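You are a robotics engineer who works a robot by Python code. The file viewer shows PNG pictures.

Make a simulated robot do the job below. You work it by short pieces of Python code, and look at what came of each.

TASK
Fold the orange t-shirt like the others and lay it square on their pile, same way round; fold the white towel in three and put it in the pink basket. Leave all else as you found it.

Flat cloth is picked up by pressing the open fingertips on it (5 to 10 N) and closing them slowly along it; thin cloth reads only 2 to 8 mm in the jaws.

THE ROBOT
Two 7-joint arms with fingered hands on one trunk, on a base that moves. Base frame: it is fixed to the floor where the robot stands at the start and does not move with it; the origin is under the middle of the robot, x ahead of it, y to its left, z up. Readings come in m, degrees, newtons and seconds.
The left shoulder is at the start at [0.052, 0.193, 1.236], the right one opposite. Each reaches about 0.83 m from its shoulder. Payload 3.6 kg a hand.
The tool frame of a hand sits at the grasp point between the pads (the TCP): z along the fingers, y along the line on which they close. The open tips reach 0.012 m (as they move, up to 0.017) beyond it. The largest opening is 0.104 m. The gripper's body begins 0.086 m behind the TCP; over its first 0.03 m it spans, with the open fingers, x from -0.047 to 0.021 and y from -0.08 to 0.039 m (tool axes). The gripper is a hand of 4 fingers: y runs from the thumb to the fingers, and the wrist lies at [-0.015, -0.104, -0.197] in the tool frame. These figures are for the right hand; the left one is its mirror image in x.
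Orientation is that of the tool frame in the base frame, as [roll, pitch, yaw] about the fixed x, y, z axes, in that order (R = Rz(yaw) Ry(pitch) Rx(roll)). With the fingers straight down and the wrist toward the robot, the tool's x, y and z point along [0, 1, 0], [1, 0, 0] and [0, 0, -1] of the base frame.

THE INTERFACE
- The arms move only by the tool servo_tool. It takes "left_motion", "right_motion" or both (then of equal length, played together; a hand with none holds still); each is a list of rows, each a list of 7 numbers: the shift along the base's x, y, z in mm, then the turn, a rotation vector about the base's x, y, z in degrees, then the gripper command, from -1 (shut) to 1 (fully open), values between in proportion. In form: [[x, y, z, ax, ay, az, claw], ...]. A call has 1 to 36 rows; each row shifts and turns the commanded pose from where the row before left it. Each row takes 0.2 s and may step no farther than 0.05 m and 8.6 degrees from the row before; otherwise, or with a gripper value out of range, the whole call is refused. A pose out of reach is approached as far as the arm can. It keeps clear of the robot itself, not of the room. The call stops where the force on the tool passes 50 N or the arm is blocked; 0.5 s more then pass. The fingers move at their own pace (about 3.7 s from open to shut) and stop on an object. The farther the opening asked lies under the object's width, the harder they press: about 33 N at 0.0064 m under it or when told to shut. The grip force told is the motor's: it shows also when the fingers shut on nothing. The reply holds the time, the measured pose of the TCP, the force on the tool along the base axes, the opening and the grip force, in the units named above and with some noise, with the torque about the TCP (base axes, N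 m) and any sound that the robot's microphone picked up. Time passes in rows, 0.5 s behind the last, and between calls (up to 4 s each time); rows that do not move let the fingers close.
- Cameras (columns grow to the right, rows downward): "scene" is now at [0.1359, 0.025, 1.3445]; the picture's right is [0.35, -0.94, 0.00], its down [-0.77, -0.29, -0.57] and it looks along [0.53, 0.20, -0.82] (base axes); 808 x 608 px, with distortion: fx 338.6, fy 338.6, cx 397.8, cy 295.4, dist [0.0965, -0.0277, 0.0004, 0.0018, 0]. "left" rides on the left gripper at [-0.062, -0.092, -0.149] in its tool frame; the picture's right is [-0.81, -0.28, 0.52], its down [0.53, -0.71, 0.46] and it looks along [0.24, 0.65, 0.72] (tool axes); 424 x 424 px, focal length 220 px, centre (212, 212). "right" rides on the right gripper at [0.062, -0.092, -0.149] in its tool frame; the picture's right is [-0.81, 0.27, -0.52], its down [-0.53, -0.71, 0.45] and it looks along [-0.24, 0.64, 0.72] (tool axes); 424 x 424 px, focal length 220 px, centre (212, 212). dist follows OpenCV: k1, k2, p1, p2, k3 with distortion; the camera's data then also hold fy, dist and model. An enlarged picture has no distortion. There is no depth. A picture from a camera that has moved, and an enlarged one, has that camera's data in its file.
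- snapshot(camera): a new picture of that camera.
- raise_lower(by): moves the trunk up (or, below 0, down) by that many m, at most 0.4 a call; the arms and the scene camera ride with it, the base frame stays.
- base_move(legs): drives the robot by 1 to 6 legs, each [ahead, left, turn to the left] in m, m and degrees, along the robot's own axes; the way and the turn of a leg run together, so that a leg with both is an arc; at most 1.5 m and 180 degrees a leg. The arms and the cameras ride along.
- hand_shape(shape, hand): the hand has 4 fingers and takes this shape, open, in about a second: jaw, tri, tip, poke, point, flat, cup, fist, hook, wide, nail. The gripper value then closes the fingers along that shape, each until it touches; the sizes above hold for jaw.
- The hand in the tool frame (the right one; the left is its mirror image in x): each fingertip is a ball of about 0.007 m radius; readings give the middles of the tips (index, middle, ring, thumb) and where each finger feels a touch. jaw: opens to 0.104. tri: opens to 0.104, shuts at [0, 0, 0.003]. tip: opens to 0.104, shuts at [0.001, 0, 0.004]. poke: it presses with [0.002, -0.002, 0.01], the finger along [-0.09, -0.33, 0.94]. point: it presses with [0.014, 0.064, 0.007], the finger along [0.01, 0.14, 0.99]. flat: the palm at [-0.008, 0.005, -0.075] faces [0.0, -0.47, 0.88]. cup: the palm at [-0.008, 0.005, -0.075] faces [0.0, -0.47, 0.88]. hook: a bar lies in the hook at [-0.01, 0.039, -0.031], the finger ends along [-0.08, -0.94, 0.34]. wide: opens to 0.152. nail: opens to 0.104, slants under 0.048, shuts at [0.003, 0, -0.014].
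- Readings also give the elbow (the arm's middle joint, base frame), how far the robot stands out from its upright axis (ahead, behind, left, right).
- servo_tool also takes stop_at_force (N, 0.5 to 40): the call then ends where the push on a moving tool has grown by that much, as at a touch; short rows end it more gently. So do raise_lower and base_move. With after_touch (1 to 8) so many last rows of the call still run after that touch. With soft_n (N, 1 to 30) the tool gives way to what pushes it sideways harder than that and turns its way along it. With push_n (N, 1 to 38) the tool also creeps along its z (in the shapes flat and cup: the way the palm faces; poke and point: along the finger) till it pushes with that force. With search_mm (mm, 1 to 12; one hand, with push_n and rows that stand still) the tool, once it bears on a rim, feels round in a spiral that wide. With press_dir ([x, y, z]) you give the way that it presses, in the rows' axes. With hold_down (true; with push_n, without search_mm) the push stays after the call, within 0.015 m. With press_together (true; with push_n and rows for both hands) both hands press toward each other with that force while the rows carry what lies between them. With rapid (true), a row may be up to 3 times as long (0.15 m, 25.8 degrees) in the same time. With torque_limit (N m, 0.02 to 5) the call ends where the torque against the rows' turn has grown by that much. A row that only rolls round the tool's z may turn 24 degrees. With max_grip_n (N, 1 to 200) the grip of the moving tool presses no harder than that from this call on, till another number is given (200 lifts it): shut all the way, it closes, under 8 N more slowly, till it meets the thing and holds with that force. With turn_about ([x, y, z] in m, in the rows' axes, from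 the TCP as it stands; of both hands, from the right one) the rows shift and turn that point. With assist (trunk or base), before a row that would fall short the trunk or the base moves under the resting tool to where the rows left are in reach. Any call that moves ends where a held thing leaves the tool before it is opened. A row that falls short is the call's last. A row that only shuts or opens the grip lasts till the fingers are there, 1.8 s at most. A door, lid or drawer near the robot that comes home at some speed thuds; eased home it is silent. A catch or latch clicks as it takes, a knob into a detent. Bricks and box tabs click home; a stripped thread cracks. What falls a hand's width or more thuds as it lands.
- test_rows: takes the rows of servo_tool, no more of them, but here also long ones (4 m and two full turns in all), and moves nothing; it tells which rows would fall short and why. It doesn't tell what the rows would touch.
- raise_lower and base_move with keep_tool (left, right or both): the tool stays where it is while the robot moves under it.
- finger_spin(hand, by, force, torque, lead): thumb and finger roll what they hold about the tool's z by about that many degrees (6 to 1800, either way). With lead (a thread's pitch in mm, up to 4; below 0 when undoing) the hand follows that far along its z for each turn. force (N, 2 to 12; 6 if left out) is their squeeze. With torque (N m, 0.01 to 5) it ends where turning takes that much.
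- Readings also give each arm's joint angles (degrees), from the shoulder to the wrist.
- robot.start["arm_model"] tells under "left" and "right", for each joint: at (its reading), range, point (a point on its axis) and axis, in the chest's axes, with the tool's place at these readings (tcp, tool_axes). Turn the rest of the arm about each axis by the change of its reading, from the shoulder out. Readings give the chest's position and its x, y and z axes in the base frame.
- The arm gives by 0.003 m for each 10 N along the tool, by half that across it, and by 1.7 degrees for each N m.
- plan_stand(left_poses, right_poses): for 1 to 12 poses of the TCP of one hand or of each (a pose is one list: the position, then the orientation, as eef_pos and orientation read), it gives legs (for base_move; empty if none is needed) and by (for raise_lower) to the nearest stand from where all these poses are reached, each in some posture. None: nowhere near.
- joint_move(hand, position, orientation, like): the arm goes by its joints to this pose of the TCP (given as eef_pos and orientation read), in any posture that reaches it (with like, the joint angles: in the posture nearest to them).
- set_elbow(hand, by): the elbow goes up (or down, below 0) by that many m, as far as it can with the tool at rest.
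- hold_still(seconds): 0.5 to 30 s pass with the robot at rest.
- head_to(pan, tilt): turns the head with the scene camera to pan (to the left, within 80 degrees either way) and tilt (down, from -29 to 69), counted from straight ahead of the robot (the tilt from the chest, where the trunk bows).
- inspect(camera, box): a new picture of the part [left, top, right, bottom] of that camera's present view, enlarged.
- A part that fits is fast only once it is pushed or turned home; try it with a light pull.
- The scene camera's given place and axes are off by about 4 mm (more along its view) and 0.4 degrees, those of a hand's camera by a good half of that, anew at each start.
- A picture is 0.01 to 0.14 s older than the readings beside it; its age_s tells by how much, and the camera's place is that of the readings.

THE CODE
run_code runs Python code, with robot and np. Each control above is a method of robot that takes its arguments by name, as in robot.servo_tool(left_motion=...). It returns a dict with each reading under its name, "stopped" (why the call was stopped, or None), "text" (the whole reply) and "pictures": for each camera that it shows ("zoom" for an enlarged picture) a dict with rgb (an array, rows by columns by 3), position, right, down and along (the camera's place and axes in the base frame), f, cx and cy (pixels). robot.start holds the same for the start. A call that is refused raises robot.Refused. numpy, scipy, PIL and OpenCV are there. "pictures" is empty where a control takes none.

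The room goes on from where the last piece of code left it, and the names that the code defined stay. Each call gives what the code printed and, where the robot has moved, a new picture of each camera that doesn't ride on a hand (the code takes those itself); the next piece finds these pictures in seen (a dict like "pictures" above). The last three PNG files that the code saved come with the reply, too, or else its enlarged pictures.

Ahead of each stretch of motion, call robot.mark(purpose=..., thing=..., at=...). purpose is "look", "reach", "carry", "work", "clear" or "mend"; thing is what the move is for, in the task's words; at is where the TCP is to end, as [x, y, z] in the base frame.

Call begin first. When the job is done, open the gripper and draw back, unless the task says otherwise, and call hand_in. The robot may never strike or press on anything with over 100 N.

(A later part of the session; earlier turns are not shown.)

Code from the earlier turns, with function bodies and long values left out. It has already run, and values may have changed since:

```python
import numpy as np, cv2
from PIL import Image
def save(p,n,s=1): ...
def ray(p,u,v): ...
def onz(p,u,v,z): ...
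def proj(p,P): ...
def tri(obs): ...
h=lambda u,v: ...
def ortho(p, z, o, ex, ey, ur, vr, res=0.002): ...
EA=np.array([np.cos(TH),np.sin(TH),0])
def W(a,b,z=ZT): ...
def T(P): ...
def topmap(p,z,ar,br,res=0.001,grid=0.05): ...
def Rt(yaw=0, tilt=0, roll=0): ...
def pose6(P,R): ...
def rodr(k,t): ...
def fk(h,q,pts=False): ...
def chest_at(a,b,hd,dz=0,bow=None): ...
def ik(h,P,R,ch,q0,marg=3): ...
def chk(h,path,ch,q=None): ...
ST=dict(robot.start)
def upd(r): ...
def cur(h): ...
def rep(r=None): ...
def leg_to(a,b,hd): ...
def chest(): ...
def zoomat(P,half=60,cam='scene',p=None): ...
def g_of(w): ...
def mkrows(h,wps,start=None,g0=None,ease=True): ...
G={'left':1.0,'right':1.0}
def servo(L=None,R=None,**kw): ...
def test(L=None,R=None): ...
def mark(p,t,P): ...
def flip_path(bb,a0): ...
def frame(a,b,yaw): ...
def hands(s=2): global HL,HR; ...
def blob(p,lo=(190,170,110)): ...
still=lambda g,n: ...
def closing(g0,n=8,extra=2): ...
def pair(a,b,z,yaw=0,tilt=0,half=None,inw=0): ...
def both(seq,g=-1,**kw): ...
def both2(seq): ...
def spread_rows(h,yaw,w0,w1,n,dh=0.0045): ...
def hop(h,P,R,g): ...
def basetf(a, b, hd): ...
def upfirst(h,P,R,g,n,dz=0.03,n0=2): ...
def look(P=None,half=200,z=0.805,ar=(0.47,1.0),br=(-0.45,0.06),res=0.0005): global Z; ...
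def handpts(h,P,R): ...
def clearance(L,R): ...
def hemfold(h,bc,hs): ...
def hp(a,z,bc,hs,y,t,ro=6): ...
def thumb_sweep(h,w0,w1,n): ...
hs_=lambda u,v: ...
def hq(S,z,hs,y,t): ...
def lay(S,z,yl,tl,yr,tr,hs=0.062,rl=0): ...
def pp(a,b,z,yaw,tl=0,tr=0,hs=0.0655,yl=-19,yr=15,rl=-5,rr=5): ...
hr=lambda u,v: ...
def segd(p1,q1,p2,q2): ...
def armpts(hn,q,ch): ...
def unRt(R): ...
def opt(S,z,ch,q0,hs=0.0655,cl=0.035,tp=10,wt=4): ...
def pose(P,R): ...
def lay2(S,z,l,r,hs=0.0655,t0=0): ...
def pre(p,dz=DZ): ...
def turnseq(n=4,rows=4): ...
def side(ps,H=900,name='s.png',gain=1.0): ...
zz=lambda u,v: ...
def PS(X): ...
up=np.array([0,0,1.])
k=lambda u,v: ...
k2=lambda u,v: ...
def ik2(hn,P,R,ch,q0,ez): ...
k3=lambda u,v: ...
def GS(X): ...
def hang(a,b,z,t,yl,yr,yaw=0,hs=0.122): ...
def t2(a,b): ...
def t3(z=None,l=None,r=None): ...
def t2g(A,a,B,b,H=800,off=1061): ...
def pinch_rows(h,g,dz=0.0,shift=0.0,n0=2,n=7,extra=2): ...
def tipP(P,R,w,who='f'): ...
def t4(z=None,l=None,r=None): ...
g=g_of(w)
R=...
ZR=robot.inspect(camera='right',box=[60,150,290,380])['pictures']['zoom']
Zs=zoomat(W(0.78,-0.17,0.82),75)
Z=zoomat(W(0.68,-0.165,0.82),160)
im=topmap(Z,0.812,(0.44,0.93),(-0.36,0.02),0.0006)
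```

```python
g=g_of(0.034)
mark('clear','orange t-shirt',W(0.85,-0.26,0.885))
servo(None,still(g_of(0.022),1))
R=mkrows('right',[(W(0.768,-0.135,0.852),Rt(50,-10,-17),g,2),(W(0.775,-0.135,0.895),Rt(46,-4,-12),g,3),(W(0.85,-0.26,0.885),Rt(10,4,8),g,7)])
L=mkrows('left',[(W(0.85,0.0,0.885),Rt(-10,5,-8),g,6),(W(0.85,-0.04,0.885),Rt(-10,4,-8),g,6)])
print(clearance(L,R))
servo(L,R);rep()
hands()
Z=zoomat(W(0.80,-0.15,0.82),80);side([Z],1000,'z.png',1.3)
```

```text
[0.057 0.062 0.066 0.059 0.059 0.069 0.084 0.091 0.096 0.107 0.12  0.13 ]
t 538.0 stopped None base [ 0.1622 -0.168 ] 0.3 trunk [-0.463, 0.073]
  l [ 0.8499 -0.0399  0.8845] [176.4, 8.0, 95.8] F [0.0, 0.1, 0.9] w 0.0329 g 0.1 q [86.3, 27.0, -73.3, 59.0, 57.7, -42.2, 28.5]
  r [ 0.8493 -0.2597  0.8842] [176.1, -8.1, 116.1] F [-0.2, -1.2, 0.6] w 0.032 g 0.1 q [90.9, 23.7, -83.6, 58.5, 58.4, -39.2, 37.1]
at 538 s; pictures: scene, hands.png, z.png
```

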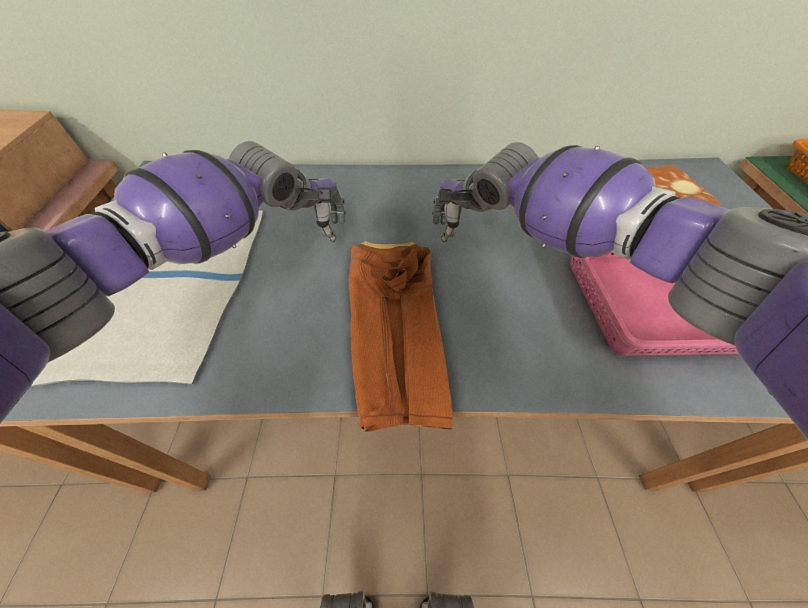

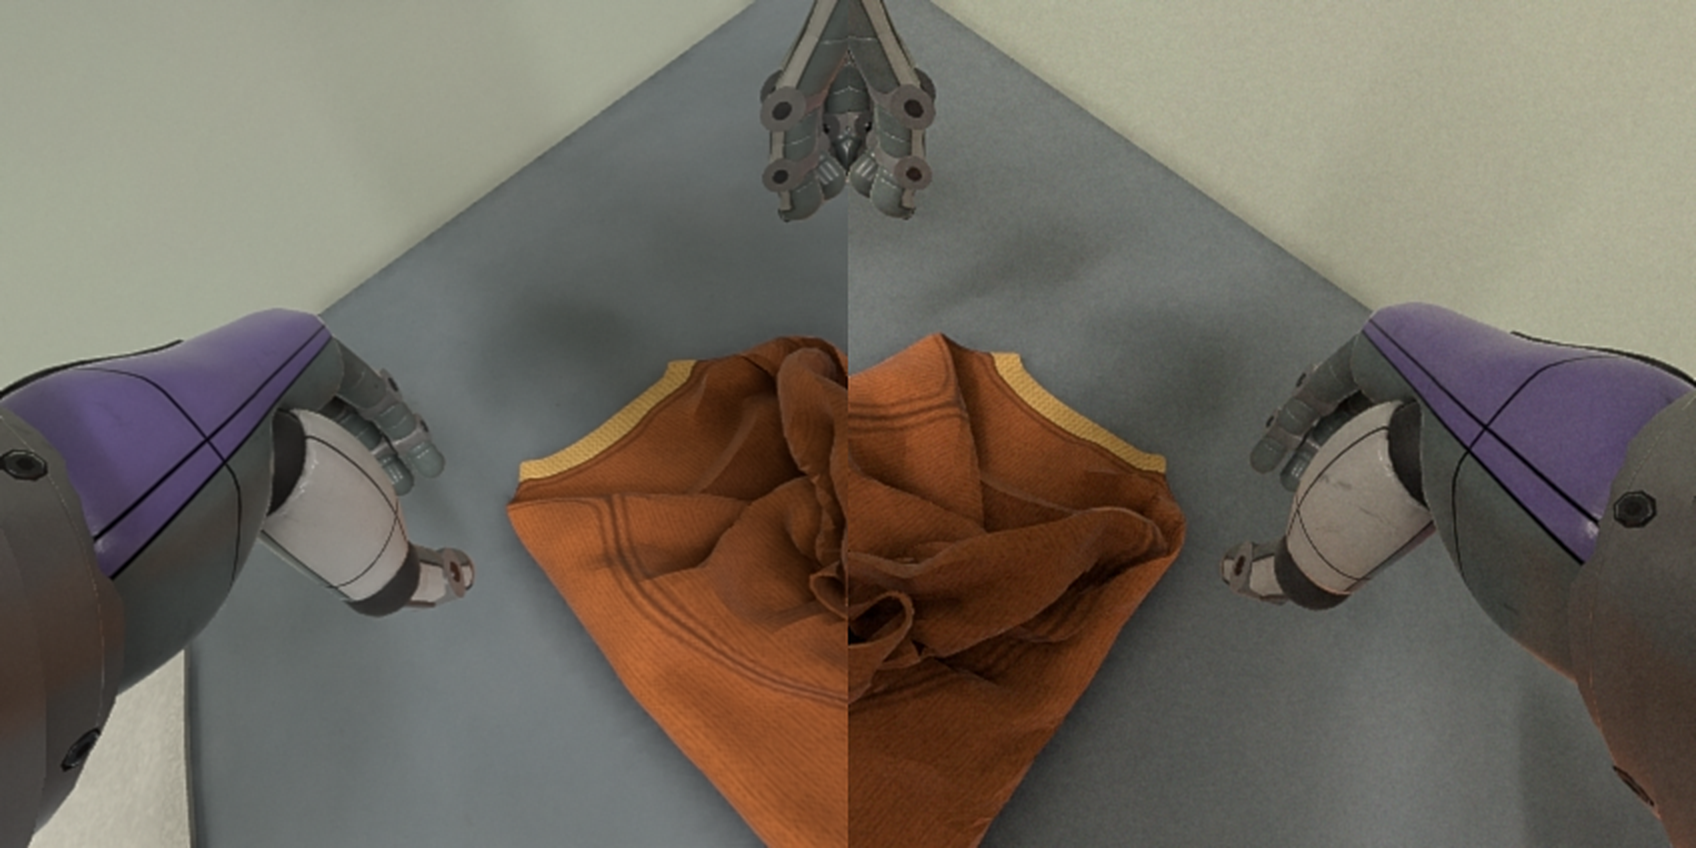

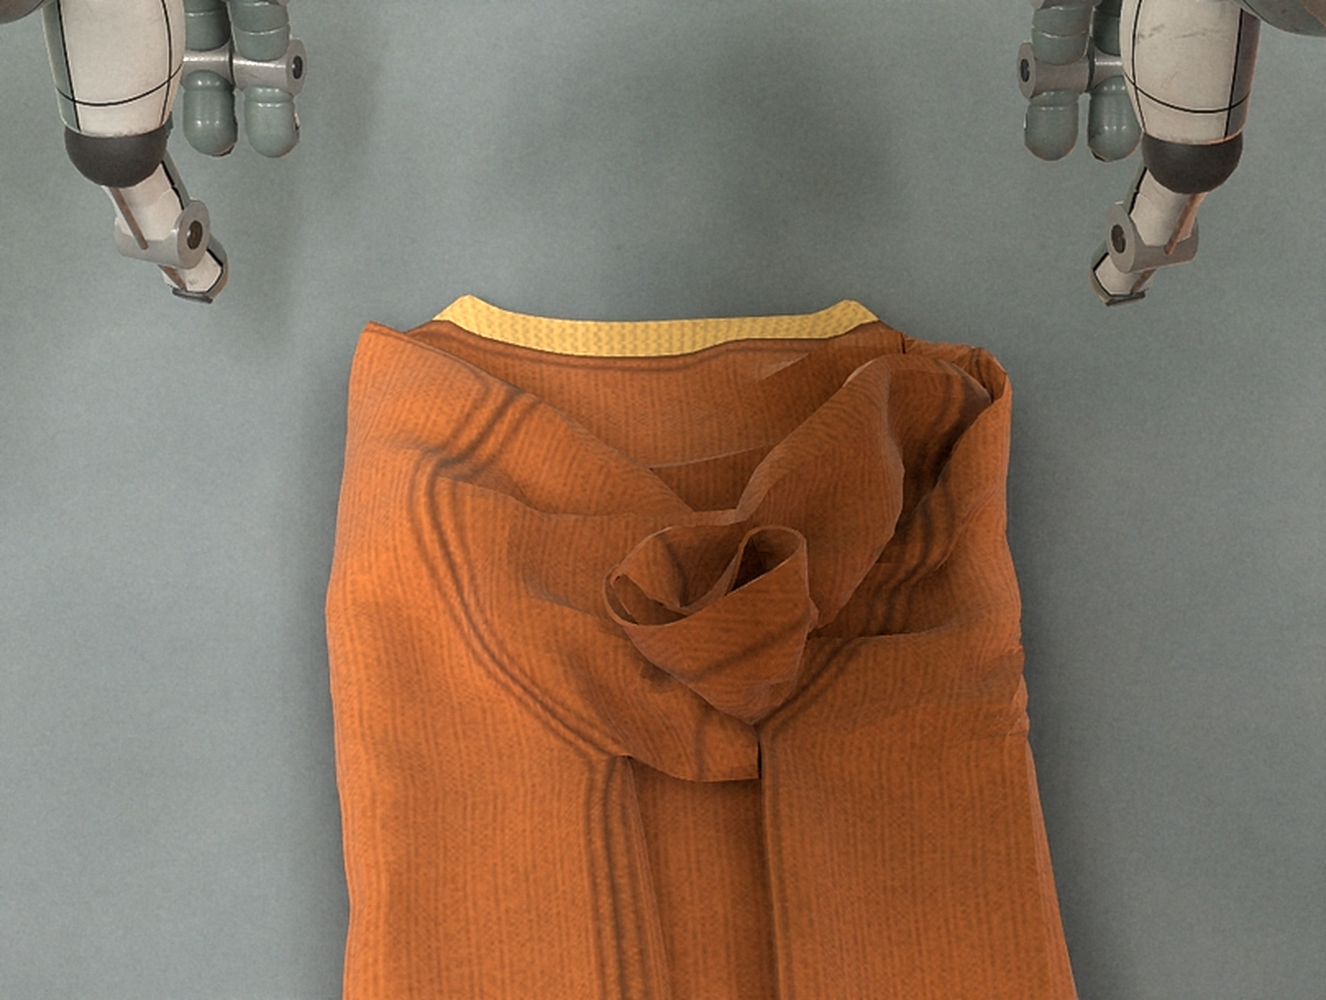

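```python
PL,RL=W(0.866,-0.078,0.821),Rt(-5,5,-8)
PR,RR=W(0.859,-0.222,0.821),Rt(5,5,8)
L=mkrows('left',[(PL+up*0.03+EA*0.002,RL,g,4),(PL,RL,g,3)])
R=mkrows('right',[(PR+up*0.035+EA*0.004,RR,g,4),(PR,RR,g,3)])
print(clearance(L,R));test(L+[[0,0,-12,0,0,0,g]],R+[[0,0,-12,0,0,0,g]])
```

```text
[0.106 0.071 0.045 0.035 0.035 0.035 0.035]
every row is in reach
left fingertips at the last pose, as now bent (base frame): [[0.879, 0.161, 0.808], [0.876, 0.177, 0.806], [0.873, 0.194, 0.807], [0.83, 0.156, 0.804]]
right fingertips at the last pose, as now bent (base frame): [[0.908, 0.037, 0.808], [0.914, 0.021, 0.806], [0.92, 0.005, 0.807], [0.864, 0.014, 0.804]]
at 538 s; pictures: scene
```

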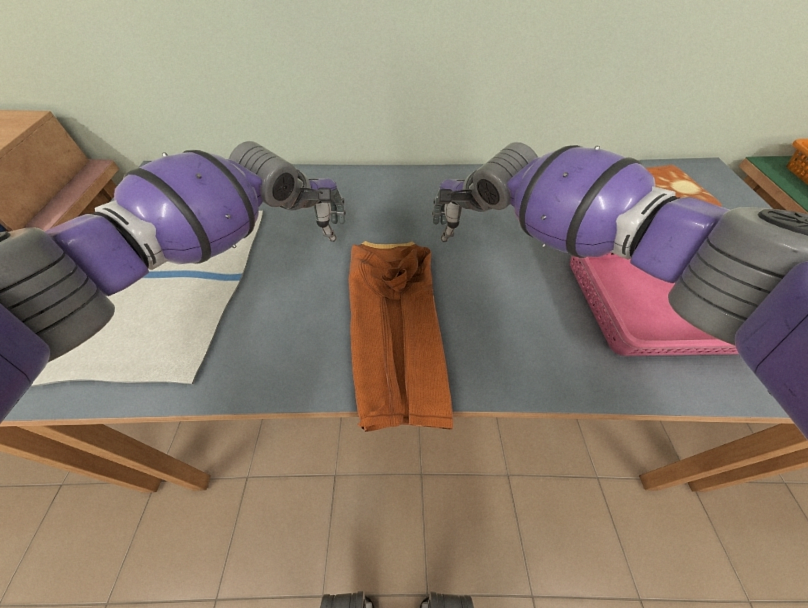

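```python
for t in (-4,-1,2):
    RL=Rt(-6,t,-8);RR=Rt(6,t,8)
    L=mkrows('left',[(PL+up*0.03+EA*0.002,RL,g,4),(PL,RL,g,3)])
    R=mkrows('right',[(PR+up*0.035+EA*0.004,RR,g,4),(PR,RR,g,3)])
    print(t,clearance(L,R)[-1]);test(L+[[0,0,-11,0,0,0,g]],R+[[0,0,-11,0,0,0,g]])
```

```text
-4 0.038
left hand would fall short: row 7, 8 (row 7: the arm is stretched; short by 0.006 m and 0.0 degrees; the last pose is in reach with the trunk moved by -0.1 m; with assist the robot looks for a place from which the rows are in reach)
right hand would fall short: row 8 (row 8: the arm is stretched; short by 0.011 m and 0.0 degrees; the last pose is in reach with the trunk moved by -0.1 m; with assist the robot looks for a place from which the rows are in reach)
left fingertips at the last pose, as now bent (base frame): [[0.879, 0.159, 0.806], [0.876, 0.176, 0.803], [0.873, 0.193, 0.804], [0.83, 0.157, 0.809]]
right fingertips at the last pose, as now bent (base frame): [[0.907, 0.037, 0.806], [0.913, 0.022, 0.803], [0.92, 0.006, 0.804], [0.864, 0.013, 0.809]]
-1 0.039
every row is in reach
left fingertips at the last pose, as now bent (base frame): [[0.879, 0.16, 0.807], [0.876, 0.176, 0.805], [0.873, 0.193, 0.805], [0.83, 0.157, 0.808]]
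right fingertips at the last pose, as now bent (base frame): [[0.907, 0.037, 0.807], [0.913, 0.021, 0.804], [0.92, 0.005, 0.805], [0.864, 0.013, 0.808]]
2 0.039
every row is in reach
left fingertips at the last pose, as now bent (base frame): [[0.879, 0.16, 0.808], [0.876, 0.176, 0.806], [0.873, 0.193, 0.806], [0.83, 0.157, 0.807]]
right fingertips at the last pose, as now bent (base frame): [[0.907, 0.037, 0.808], [0.914, 0.021, 0.806], [0.92, 0.005, 0.806], [0.864, 0.013, 0.806]]
at 538 s; pictures: scene
```

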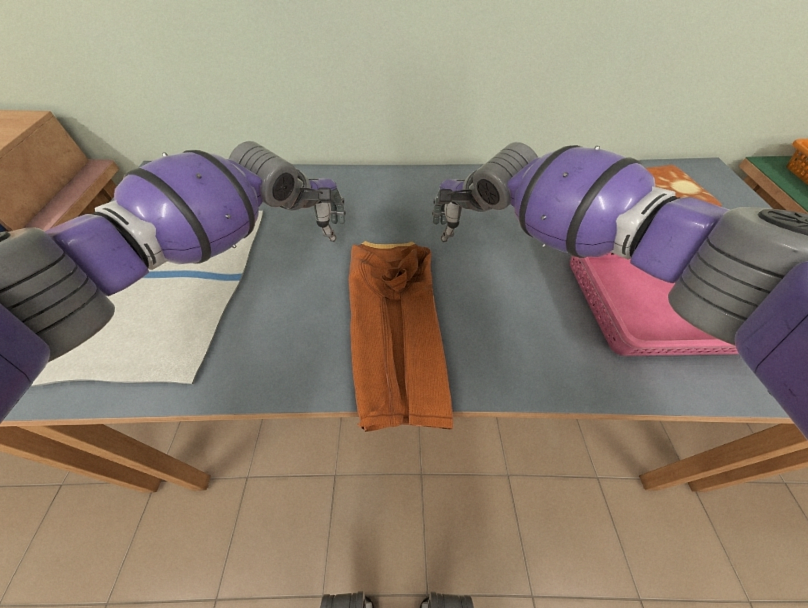

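```python
RL=Rt(-8,0,-6);RR=Rt(8,0,6)
L=mkrows('left',[(PL+up*0.03+EA*0.002,RL,g,4),(PL,RL,g,3)])
R=mkrows('right',[(PR+up*0.035+EA*0.004,RR,g,4),(PR,RR,g,3)])
print(clearance(L,R)[-1])
mark('reach','orange t-shirt',PL)
servo(L,R);rep()
ZL=robot.inspect(camera='left',box=[134,150,334,350])['pictures']['zoom']
ZR=robot.inspect(camera='right',box=[90,150,290,350])['pictures']['zoom']
side([ZL,ZR],800,'s.png',1.4)
```

```text
0.035
t 540.0 stopped None base [ 0.1622 -0.168 ] 0.3 trunk [-0.463, 0.073]
  l [ 0.8663 -0.0778  0.8214] [179.7, 5.8, 98.3] F [0.3, 0.2, 0.6] w 0.0329 g 0.1 q [85.4, 8.6, -72.4, 29.9, 59.8, -36.7, 18.6]
  r [ 0.8593 -0.2217  0.8215] [180.0, -5.9, 113.8] F [-0.3, -1.0, 0.5] w 0.032 g 0.1 q [87.5, 5.6, -81.9, 30.4, 62.5, -35.8, 26.0]
at 540 s; pictures: scene, s.png
```

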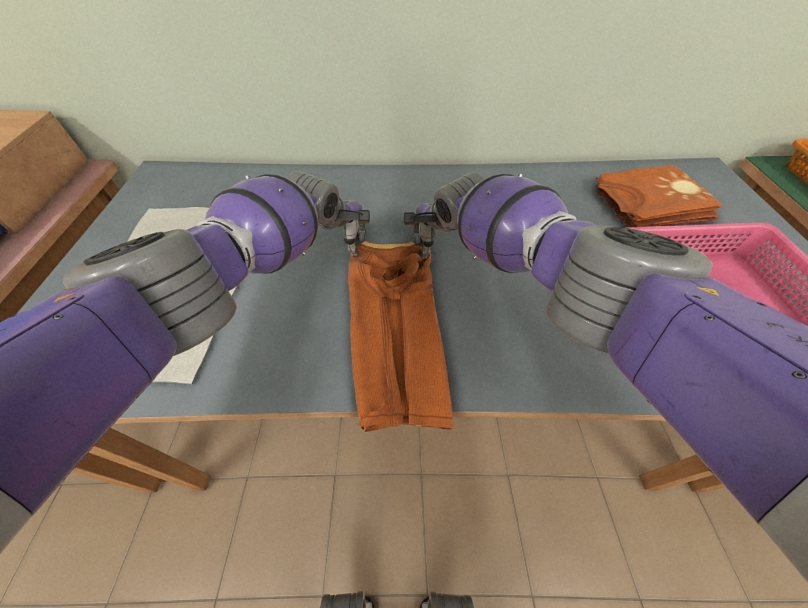

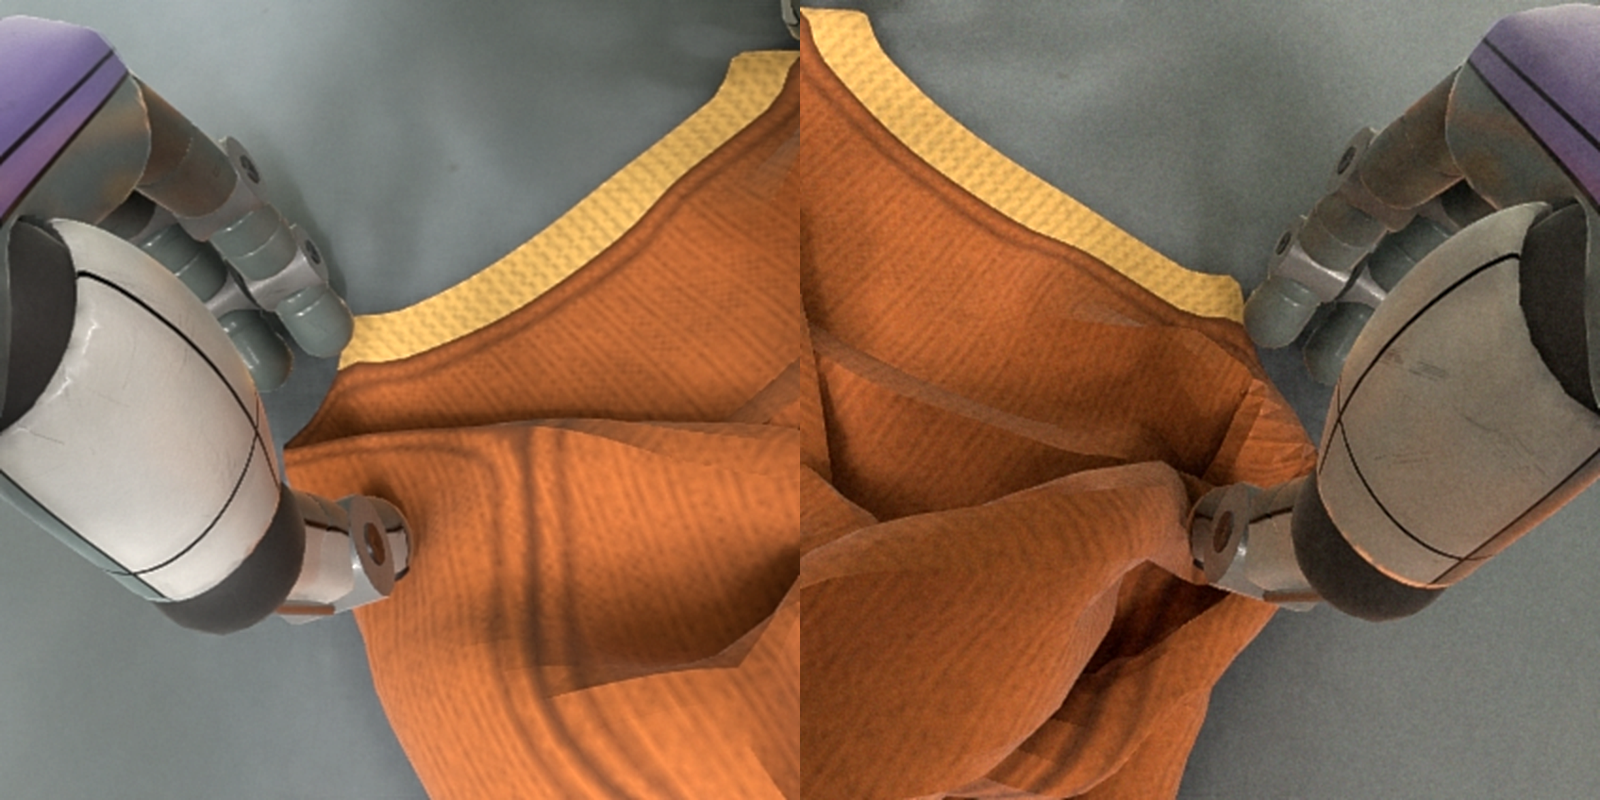

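```python
mark('work','orange t-shirt',W(0.50,-0.11,0.84))
servo(pinch_rows('left',g,-0.004,-0.008,n0=4,n=8,extra=1),pinch_rows('right',g,-0.004,-0.008,n0=4,n=8,extra=1),push_n=7);rep()
ZL=robot.inspect(camera='left',box=[134,150,334,350])['pictures']['zoom']
ZR=robot.inspect(camera='right',box=[90,150,290,350])['pictures']['zoom']
side([ZL,ZR],800,'s.png',1.4)
Z=zoomat(W(0.68,-0.165,0.82),160)
im=topmap(Z,0.812,(0.44,0.93),(-0.36,0.02),0.0006)
Image.fromarray(np.clip(im*1.25,0,255).astype(np.uint8)).save('top.png')
```

```text
t 543.4 stopped None base [ 0.1623 -0.168 ] 0.3 trunk [-0.463, 0.073]
  l [ 0.8588 -0.0782  0.8121] [179.5, 5.9, 98.2] F [1.6, 0.7, 8.1] w 0.007 g 32.8 q [83.9, 9.9, -72.8, 32.7, 57.8, -36.2, 21.0]
  r [ 0.8526 -0.2216  0.813 ] [179.6, -6.0, 113.9] F [1.1, 0.6, 8.3] w 0.0048 g 32.9 q [86.3, 7.1, -82.5, 33.4, 59.9, -35.0, 29.3]
at 544 s; pictures: scene, s.png, top.png
```

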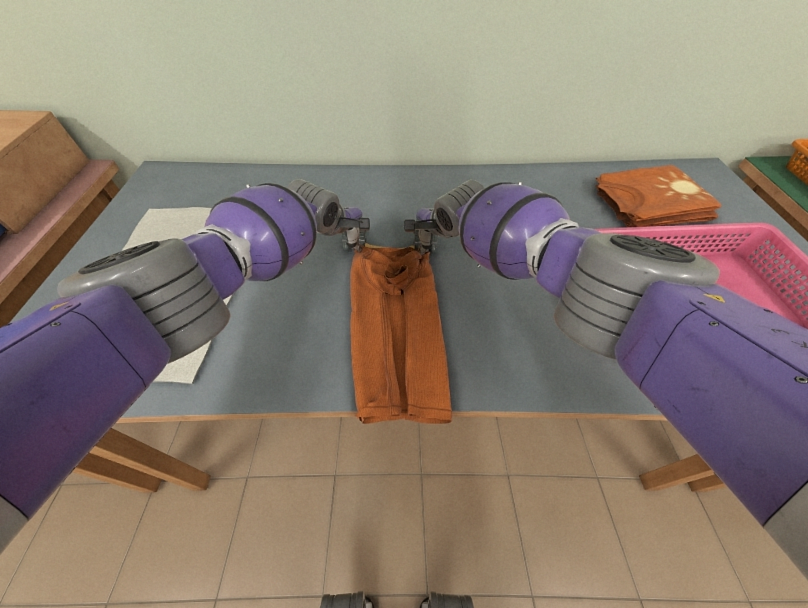

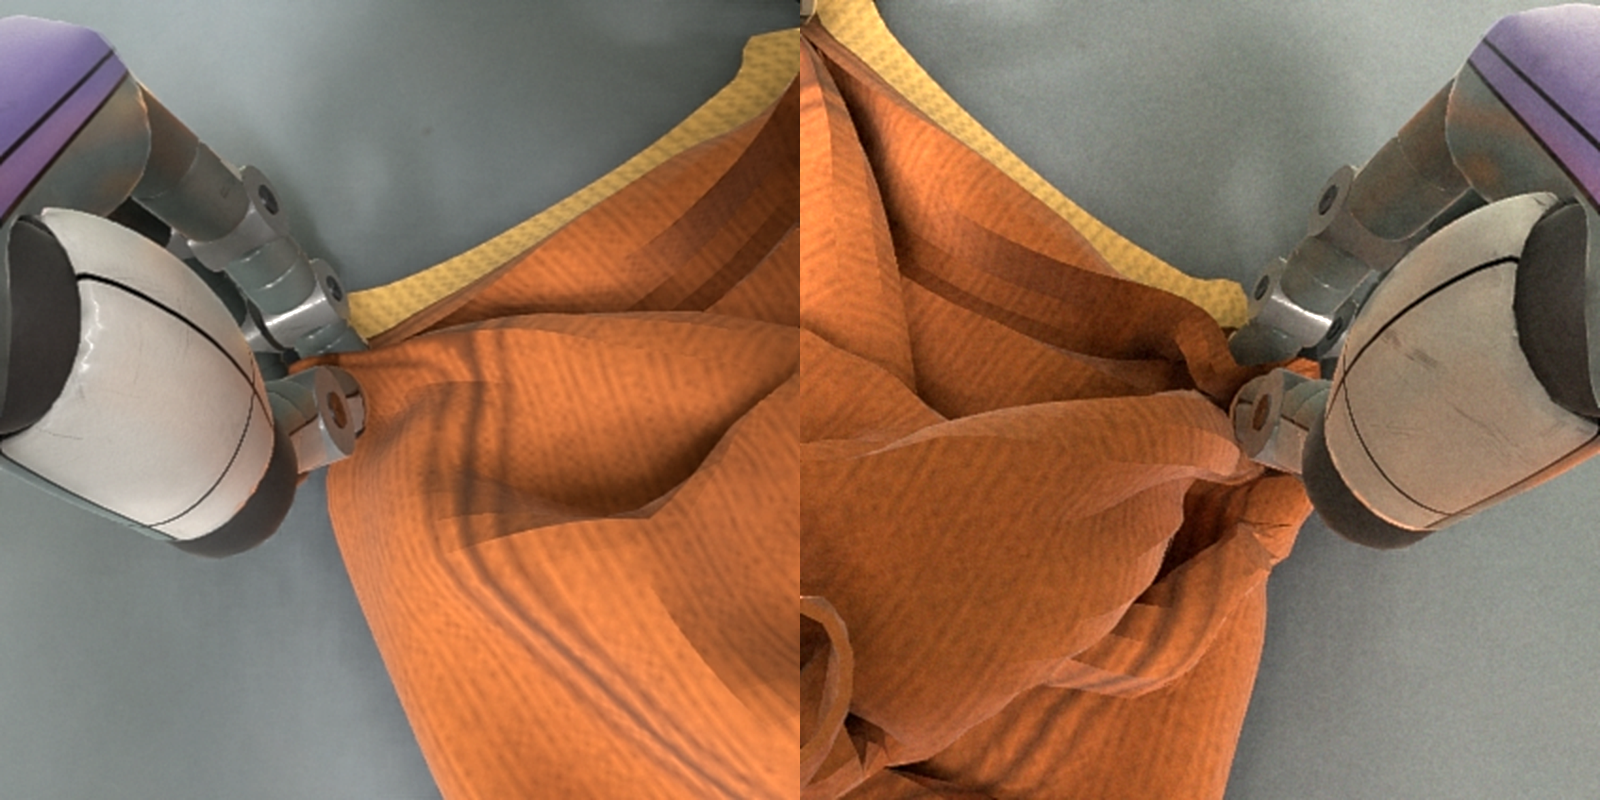

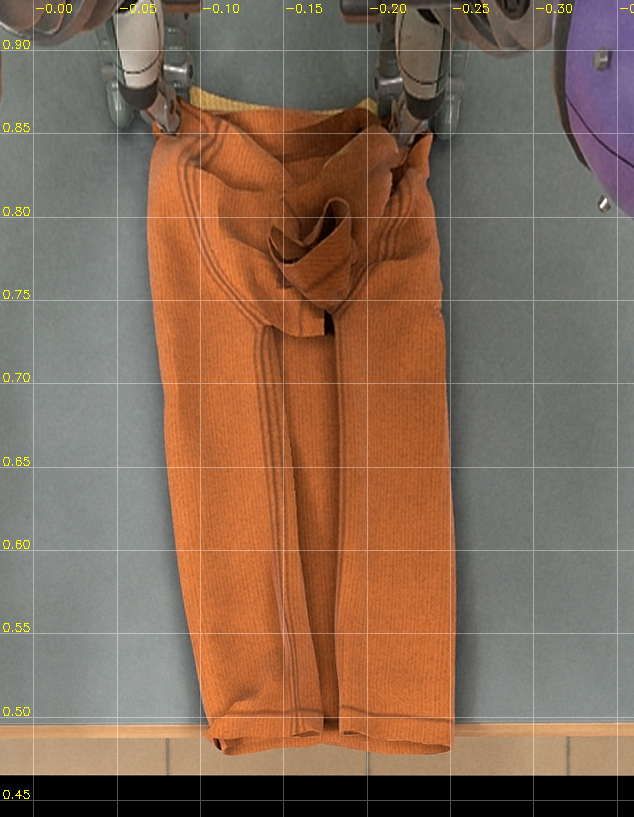

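```python
def pp(a,b,z,tilt,yaw=0,toe=10,roll=6,hs=0.072):
    F=frame(a,b,yaw);return (F(0,hs,z),Rt(yaw-toe,tilt,-roll)),(F(0,-hs,z),Rt(yaw+toe,tilt,roll))
L,R=both([(pp(0.838,-0.151,0.872,8,-1.5,9),4),(pp(0.79,-0.154,0.925,18,0,11),3),(pp(0.735,-0.158,0.950,28,1,12),4)])
print(clearance(L,R));test(L,R)
ch=chest_at(0.04,-0.172,0)
path=[pp(0.613,-0.165,0.95,28,1,12),pp(0.55,-0.172,0.915,40,3,14),pp(0.51,-0.177,0.868,48,5,15),pp(0.497,-0.178,0.838,50,5,15)]
chk('left',[p[0] for p in path],ch,[60,30,-60,100,10,-50,50]);chk('right',[p[1] for p in path],ch,[60,30,-60,100,10,-50,50])
for p in path:
    a,ra=handpts('left',*p[0]);b,rb=handpts('right',*p[1]);print((np.linalg.norm(a[:,None]-b[None],axis=2)-ra[:,None]-rb[None]).min().round(3))
```

```text
[0.035 0.037 0.039 0.041 0.046 0.05  0.054 0.056 0.058 0.059 0.06 ]
every row is in reach
left fingertips at the last pose, as now bent (base frame): [[0.741, 0.113, 0.949], [0.738, 0.129, 0.948], [0.732, 0.147, 0.946], [0.729, 0.116, 0.95]]
right fingertips at the last pose, as now bent (base frame): [[0.778, -0.009, 0.948], [0.783, -0.027, 0.946], [0.787, -0.043, 0.944], [0.769, -0.02, 0.947]]
l [ 0.612 -0.093  0.95 ] err 0 0.0 [ 55.  37. -51. 112.   3. -55.  59.] elb [0.25 0.19 1.03] wr [ 0.44 -0.03  1.07]
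l [ 0.546 -0.1    0.915] err 0 0.0 [ 34.  37. -48. 119. -31. -47.  73.] elb [0.17 0.19 0.98] wr [ 0.35 -0.04  1.  ]
l [ 0.504 -0.105  0.868] err 0 0.0 [ 23.  34. -51. 113. -64. -44.  96.] elb [0.12 0.18 0.97] wr [ 0.29 -0.05  0.92]
l [ 0.491 -0.106  0.838] err 0 0.0 [ 22.  33. -54. 107. -77. -45. 108.] elb [0.11 0.17 0.96] wr [ 0.28 -0.05  0.88]
r [ 0.614 -0.237  0.95 ] err 0 0.0 [ 57.  36. -52. 111.   4. -54.  57.] elb [ 0.26 -0.53  1.03] wr [ 0.44 -0.31  1.07]
r [ 0.554 -0.244  0.915] err 0 0.0 [ 34.  38. -44. 117. -23. -38.  67.] elb [ 0.17 -0.54  0.99] wr [ 0.36 -0.33  1.  ]
r [ 0.516 -0.249  0.868] err 0 0.0 [ 13.  27. -28. 110. -52. -13.  77.] elb [ 0.07 -0.49  0.95] wr [ 0.32 -0.34  0.92]
r [ 0.503 -0.25   0.838] err 0 0.0 [ 15.  31. -37. 105. -89. -20. 117.] elb [ 0.08 -0.51  0.96] wr [ 0.3  -0.34  0.88]
0.06
0.072
0.076
0.076
at 544 s; pictures: scene
```

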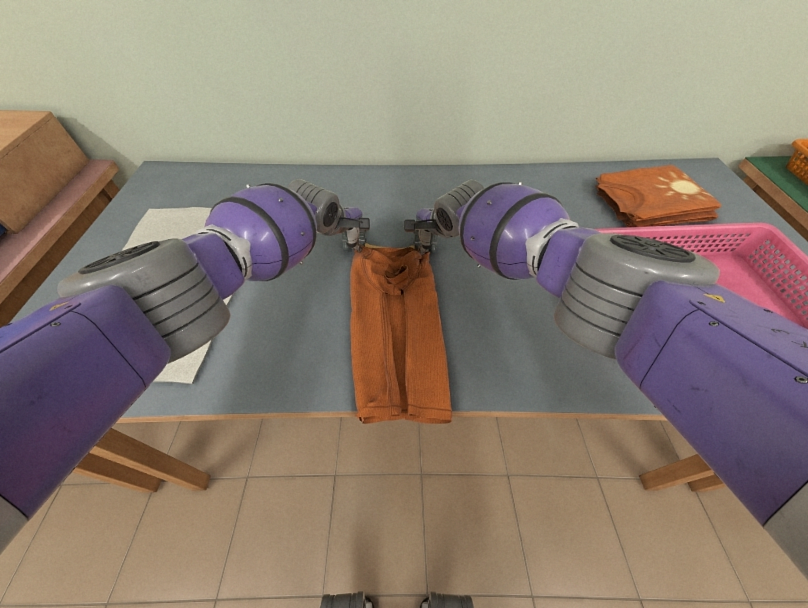

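```python
servo(L,R);rep()
if not ST['stopped']:
    upd(robot.base_move(legs=[leg_to(0.04,-0.174,0.3)]));rep()
hands()
Z=zoomat(W(0.62,-0.165,0.85),130);side([Z],900,'z.png',1.3)
```

```text
t 546.4 stopped None base [ 0.1623 -0.168 ] 0.3 trunk [-0.463, 0.073]
  l [ 0.733  -0.0858  0.9467] [152.3, 5.8, 94.9] F [0.2, 0.0, 0.5] w 0.0014 g 33.3 q [65.9, 43.1, -65.1, 112.7, 2.1, -54.5, 71.2]
  r [ 0.7351 -0.2308  0.9466] [152.5, -6.1, 119.0] F [-1.1, -1.3, -0.7] w 0.0001 g 33.5 q [76.8, 42.8, -78.3, 111.0, 2.2, -53.2, 80.0]
t 548.3 stopped None base [ 0.0422 -0.1731] 0.2 trunk [-0.463, 0.073]
  l [ 0.6115 -0.0903  0.947 ] [152.4, 5.8, 95.0] F [0.3, -0.3, -0.1] w 0.0014 g 32.9 q [65.9, 43.1, -65.1, 112.7, 2.3, -54.5, 71.2]
  r [ 0.6138 -0.2346  0.947 ] [152.3, -6.1, 119.2] F [-0.7, -0.9, -0.9] w 0.0001 g 33.0 q [76.7, 42.7, -78.3, 111.0, 1.9, -53.2, 80.1]
at 549 s; pictures: scene, hands.png, z.png
```

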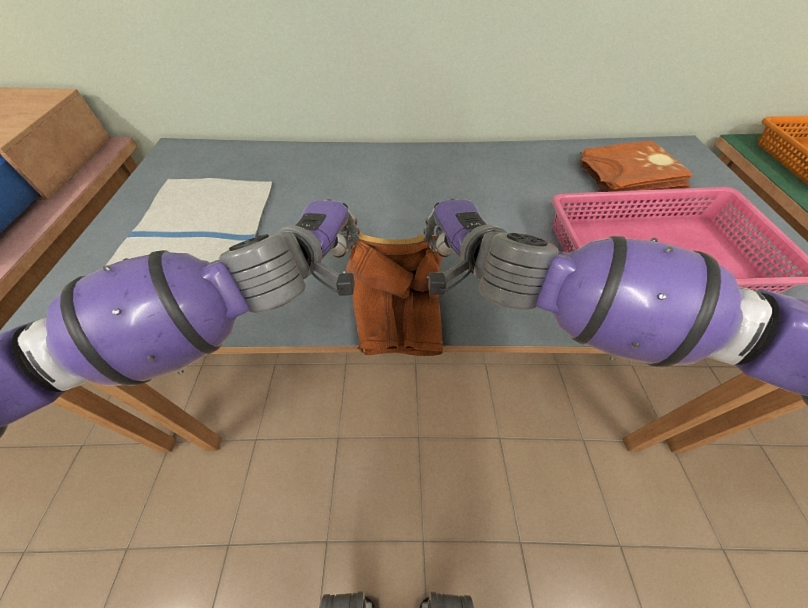

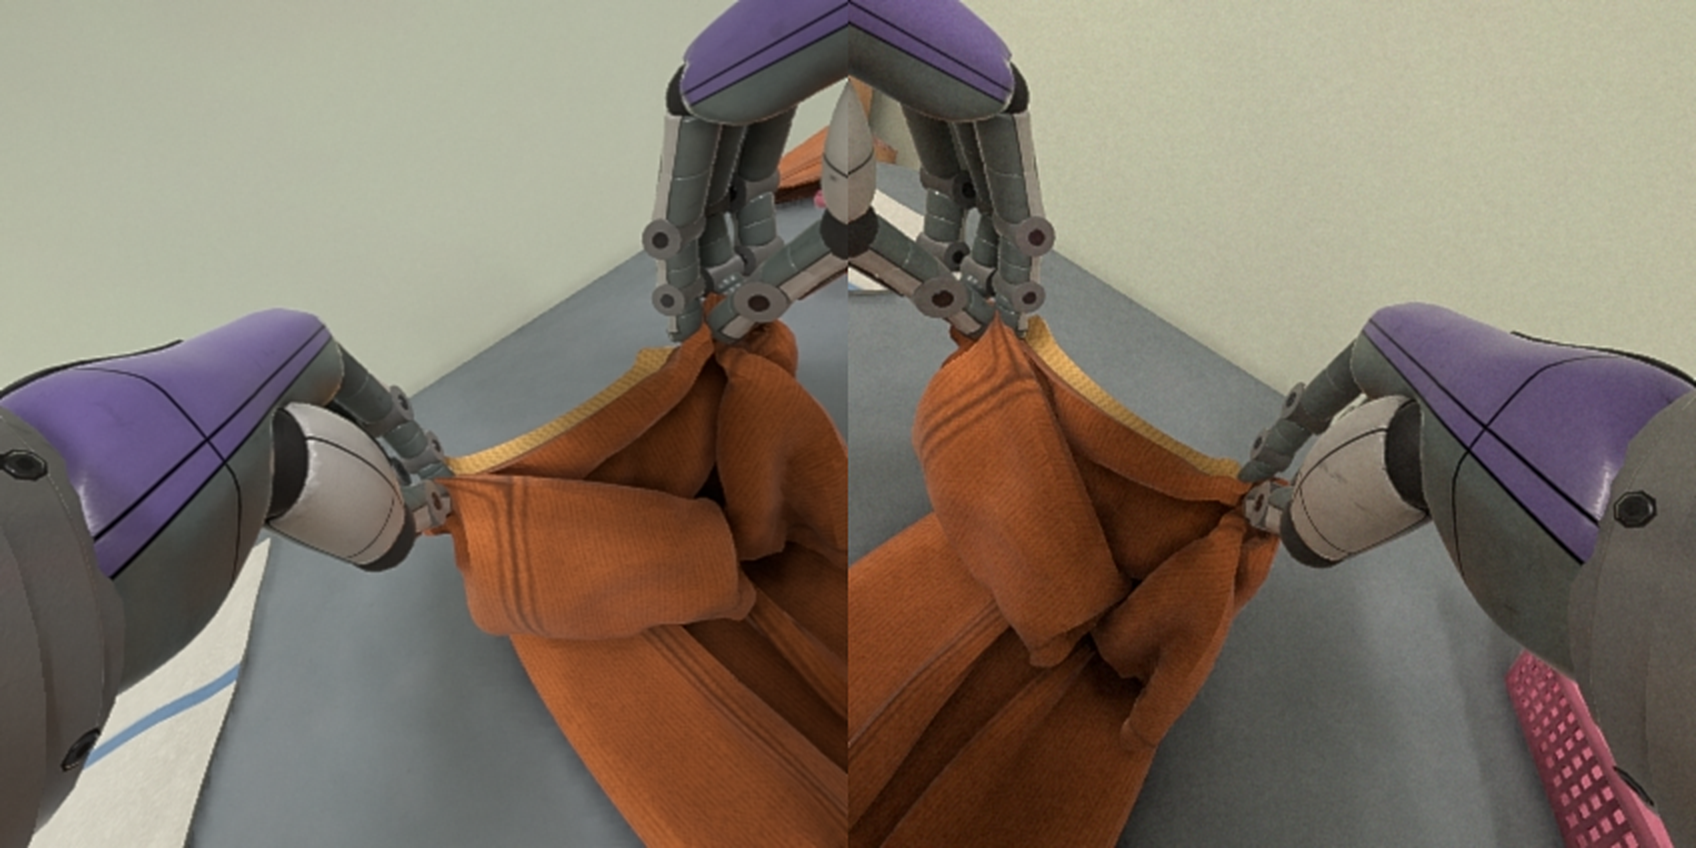

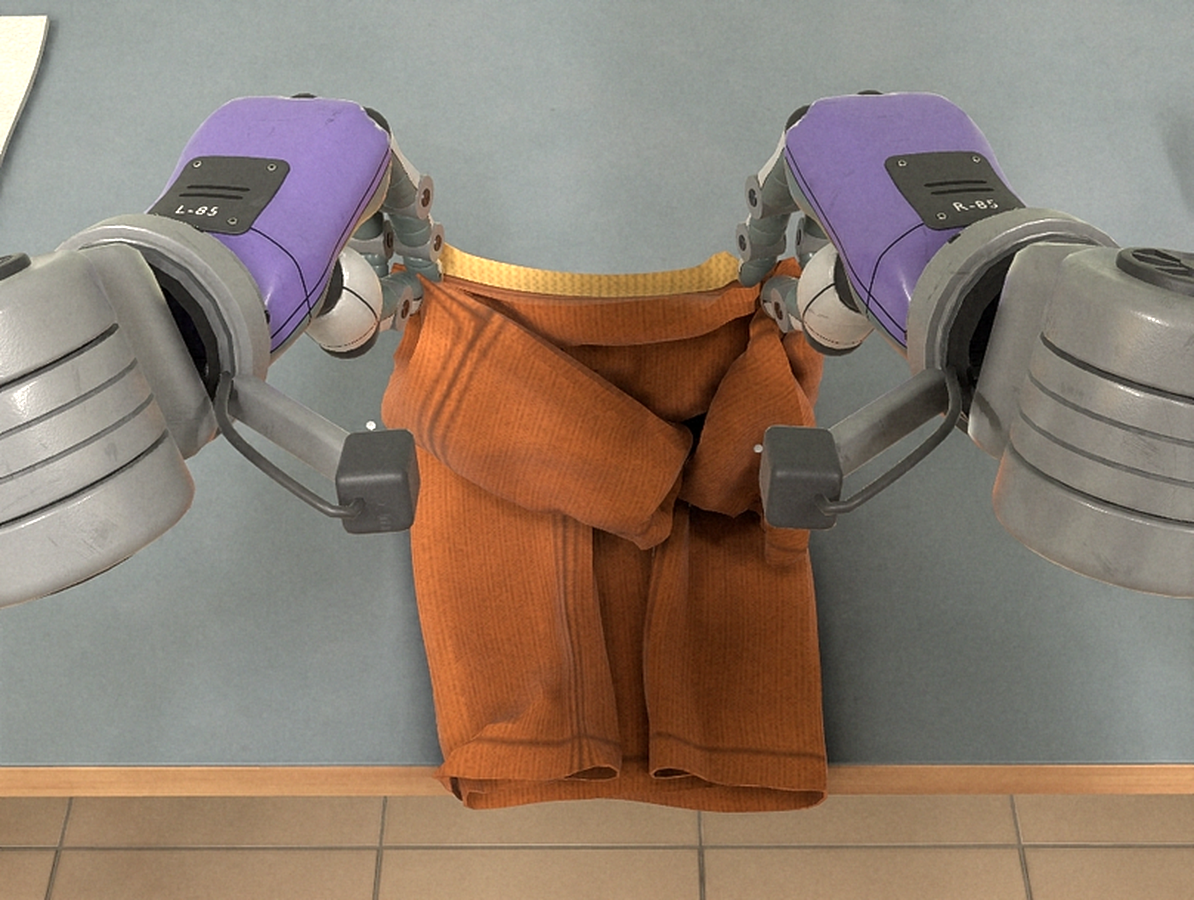

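```python
L,R=both([(pp(0.552,-0.172,0.913,40,3,14),4),(pp(0.513,-0.177,0.868,48,5,15),3),(pp(0.499,-0.178,0.840,50,5,15),3)])
print(clearance(L,R))
mark('work','orange t-shirt',W(0.493,-0.106,0.84))
servo(L,R);rep()
hands()
Z=zoomat(W(0.57,-0.175,0.82),100);side([Z],900,'z.png',1.3)
im=topmap(Z,0.825,(0.43,0.73),(-0.33,-0.02),0.0004)
Image.fromarray(np.clip(im*1.25,0,255).astype(np.uint8)).save('top.png')
```

```text
[0.063 0.066 0.069 0.072 0.074 0.075 0.076 0.076 0.076 0.076]
t 551.1 stopped None base [ 0.0418 -0.1731] 0.2 trunk [-0.463, 0.073]
  l [ 0.4929 -0.1066  0.8396] [130.1, 5.9, 95.7] F [0.3, -0.2, 1.0] w 0.0 g 32.6 q [31.0, 38.3, -66.1, 107.6, -72.1, -53.5, 110.6]
  r [ 0.5053 -0.2495  0.8398] [130.3, -5.9, 125.9] F [-0.9, -1.7, -1.5] w 0.0001 g 32.7 q [41.9, 46.0, -75.7, 105.8, -73.7, -47.2, 122.8]
at 551 s; pictures: scene, hands.png, z.png, top.png
```

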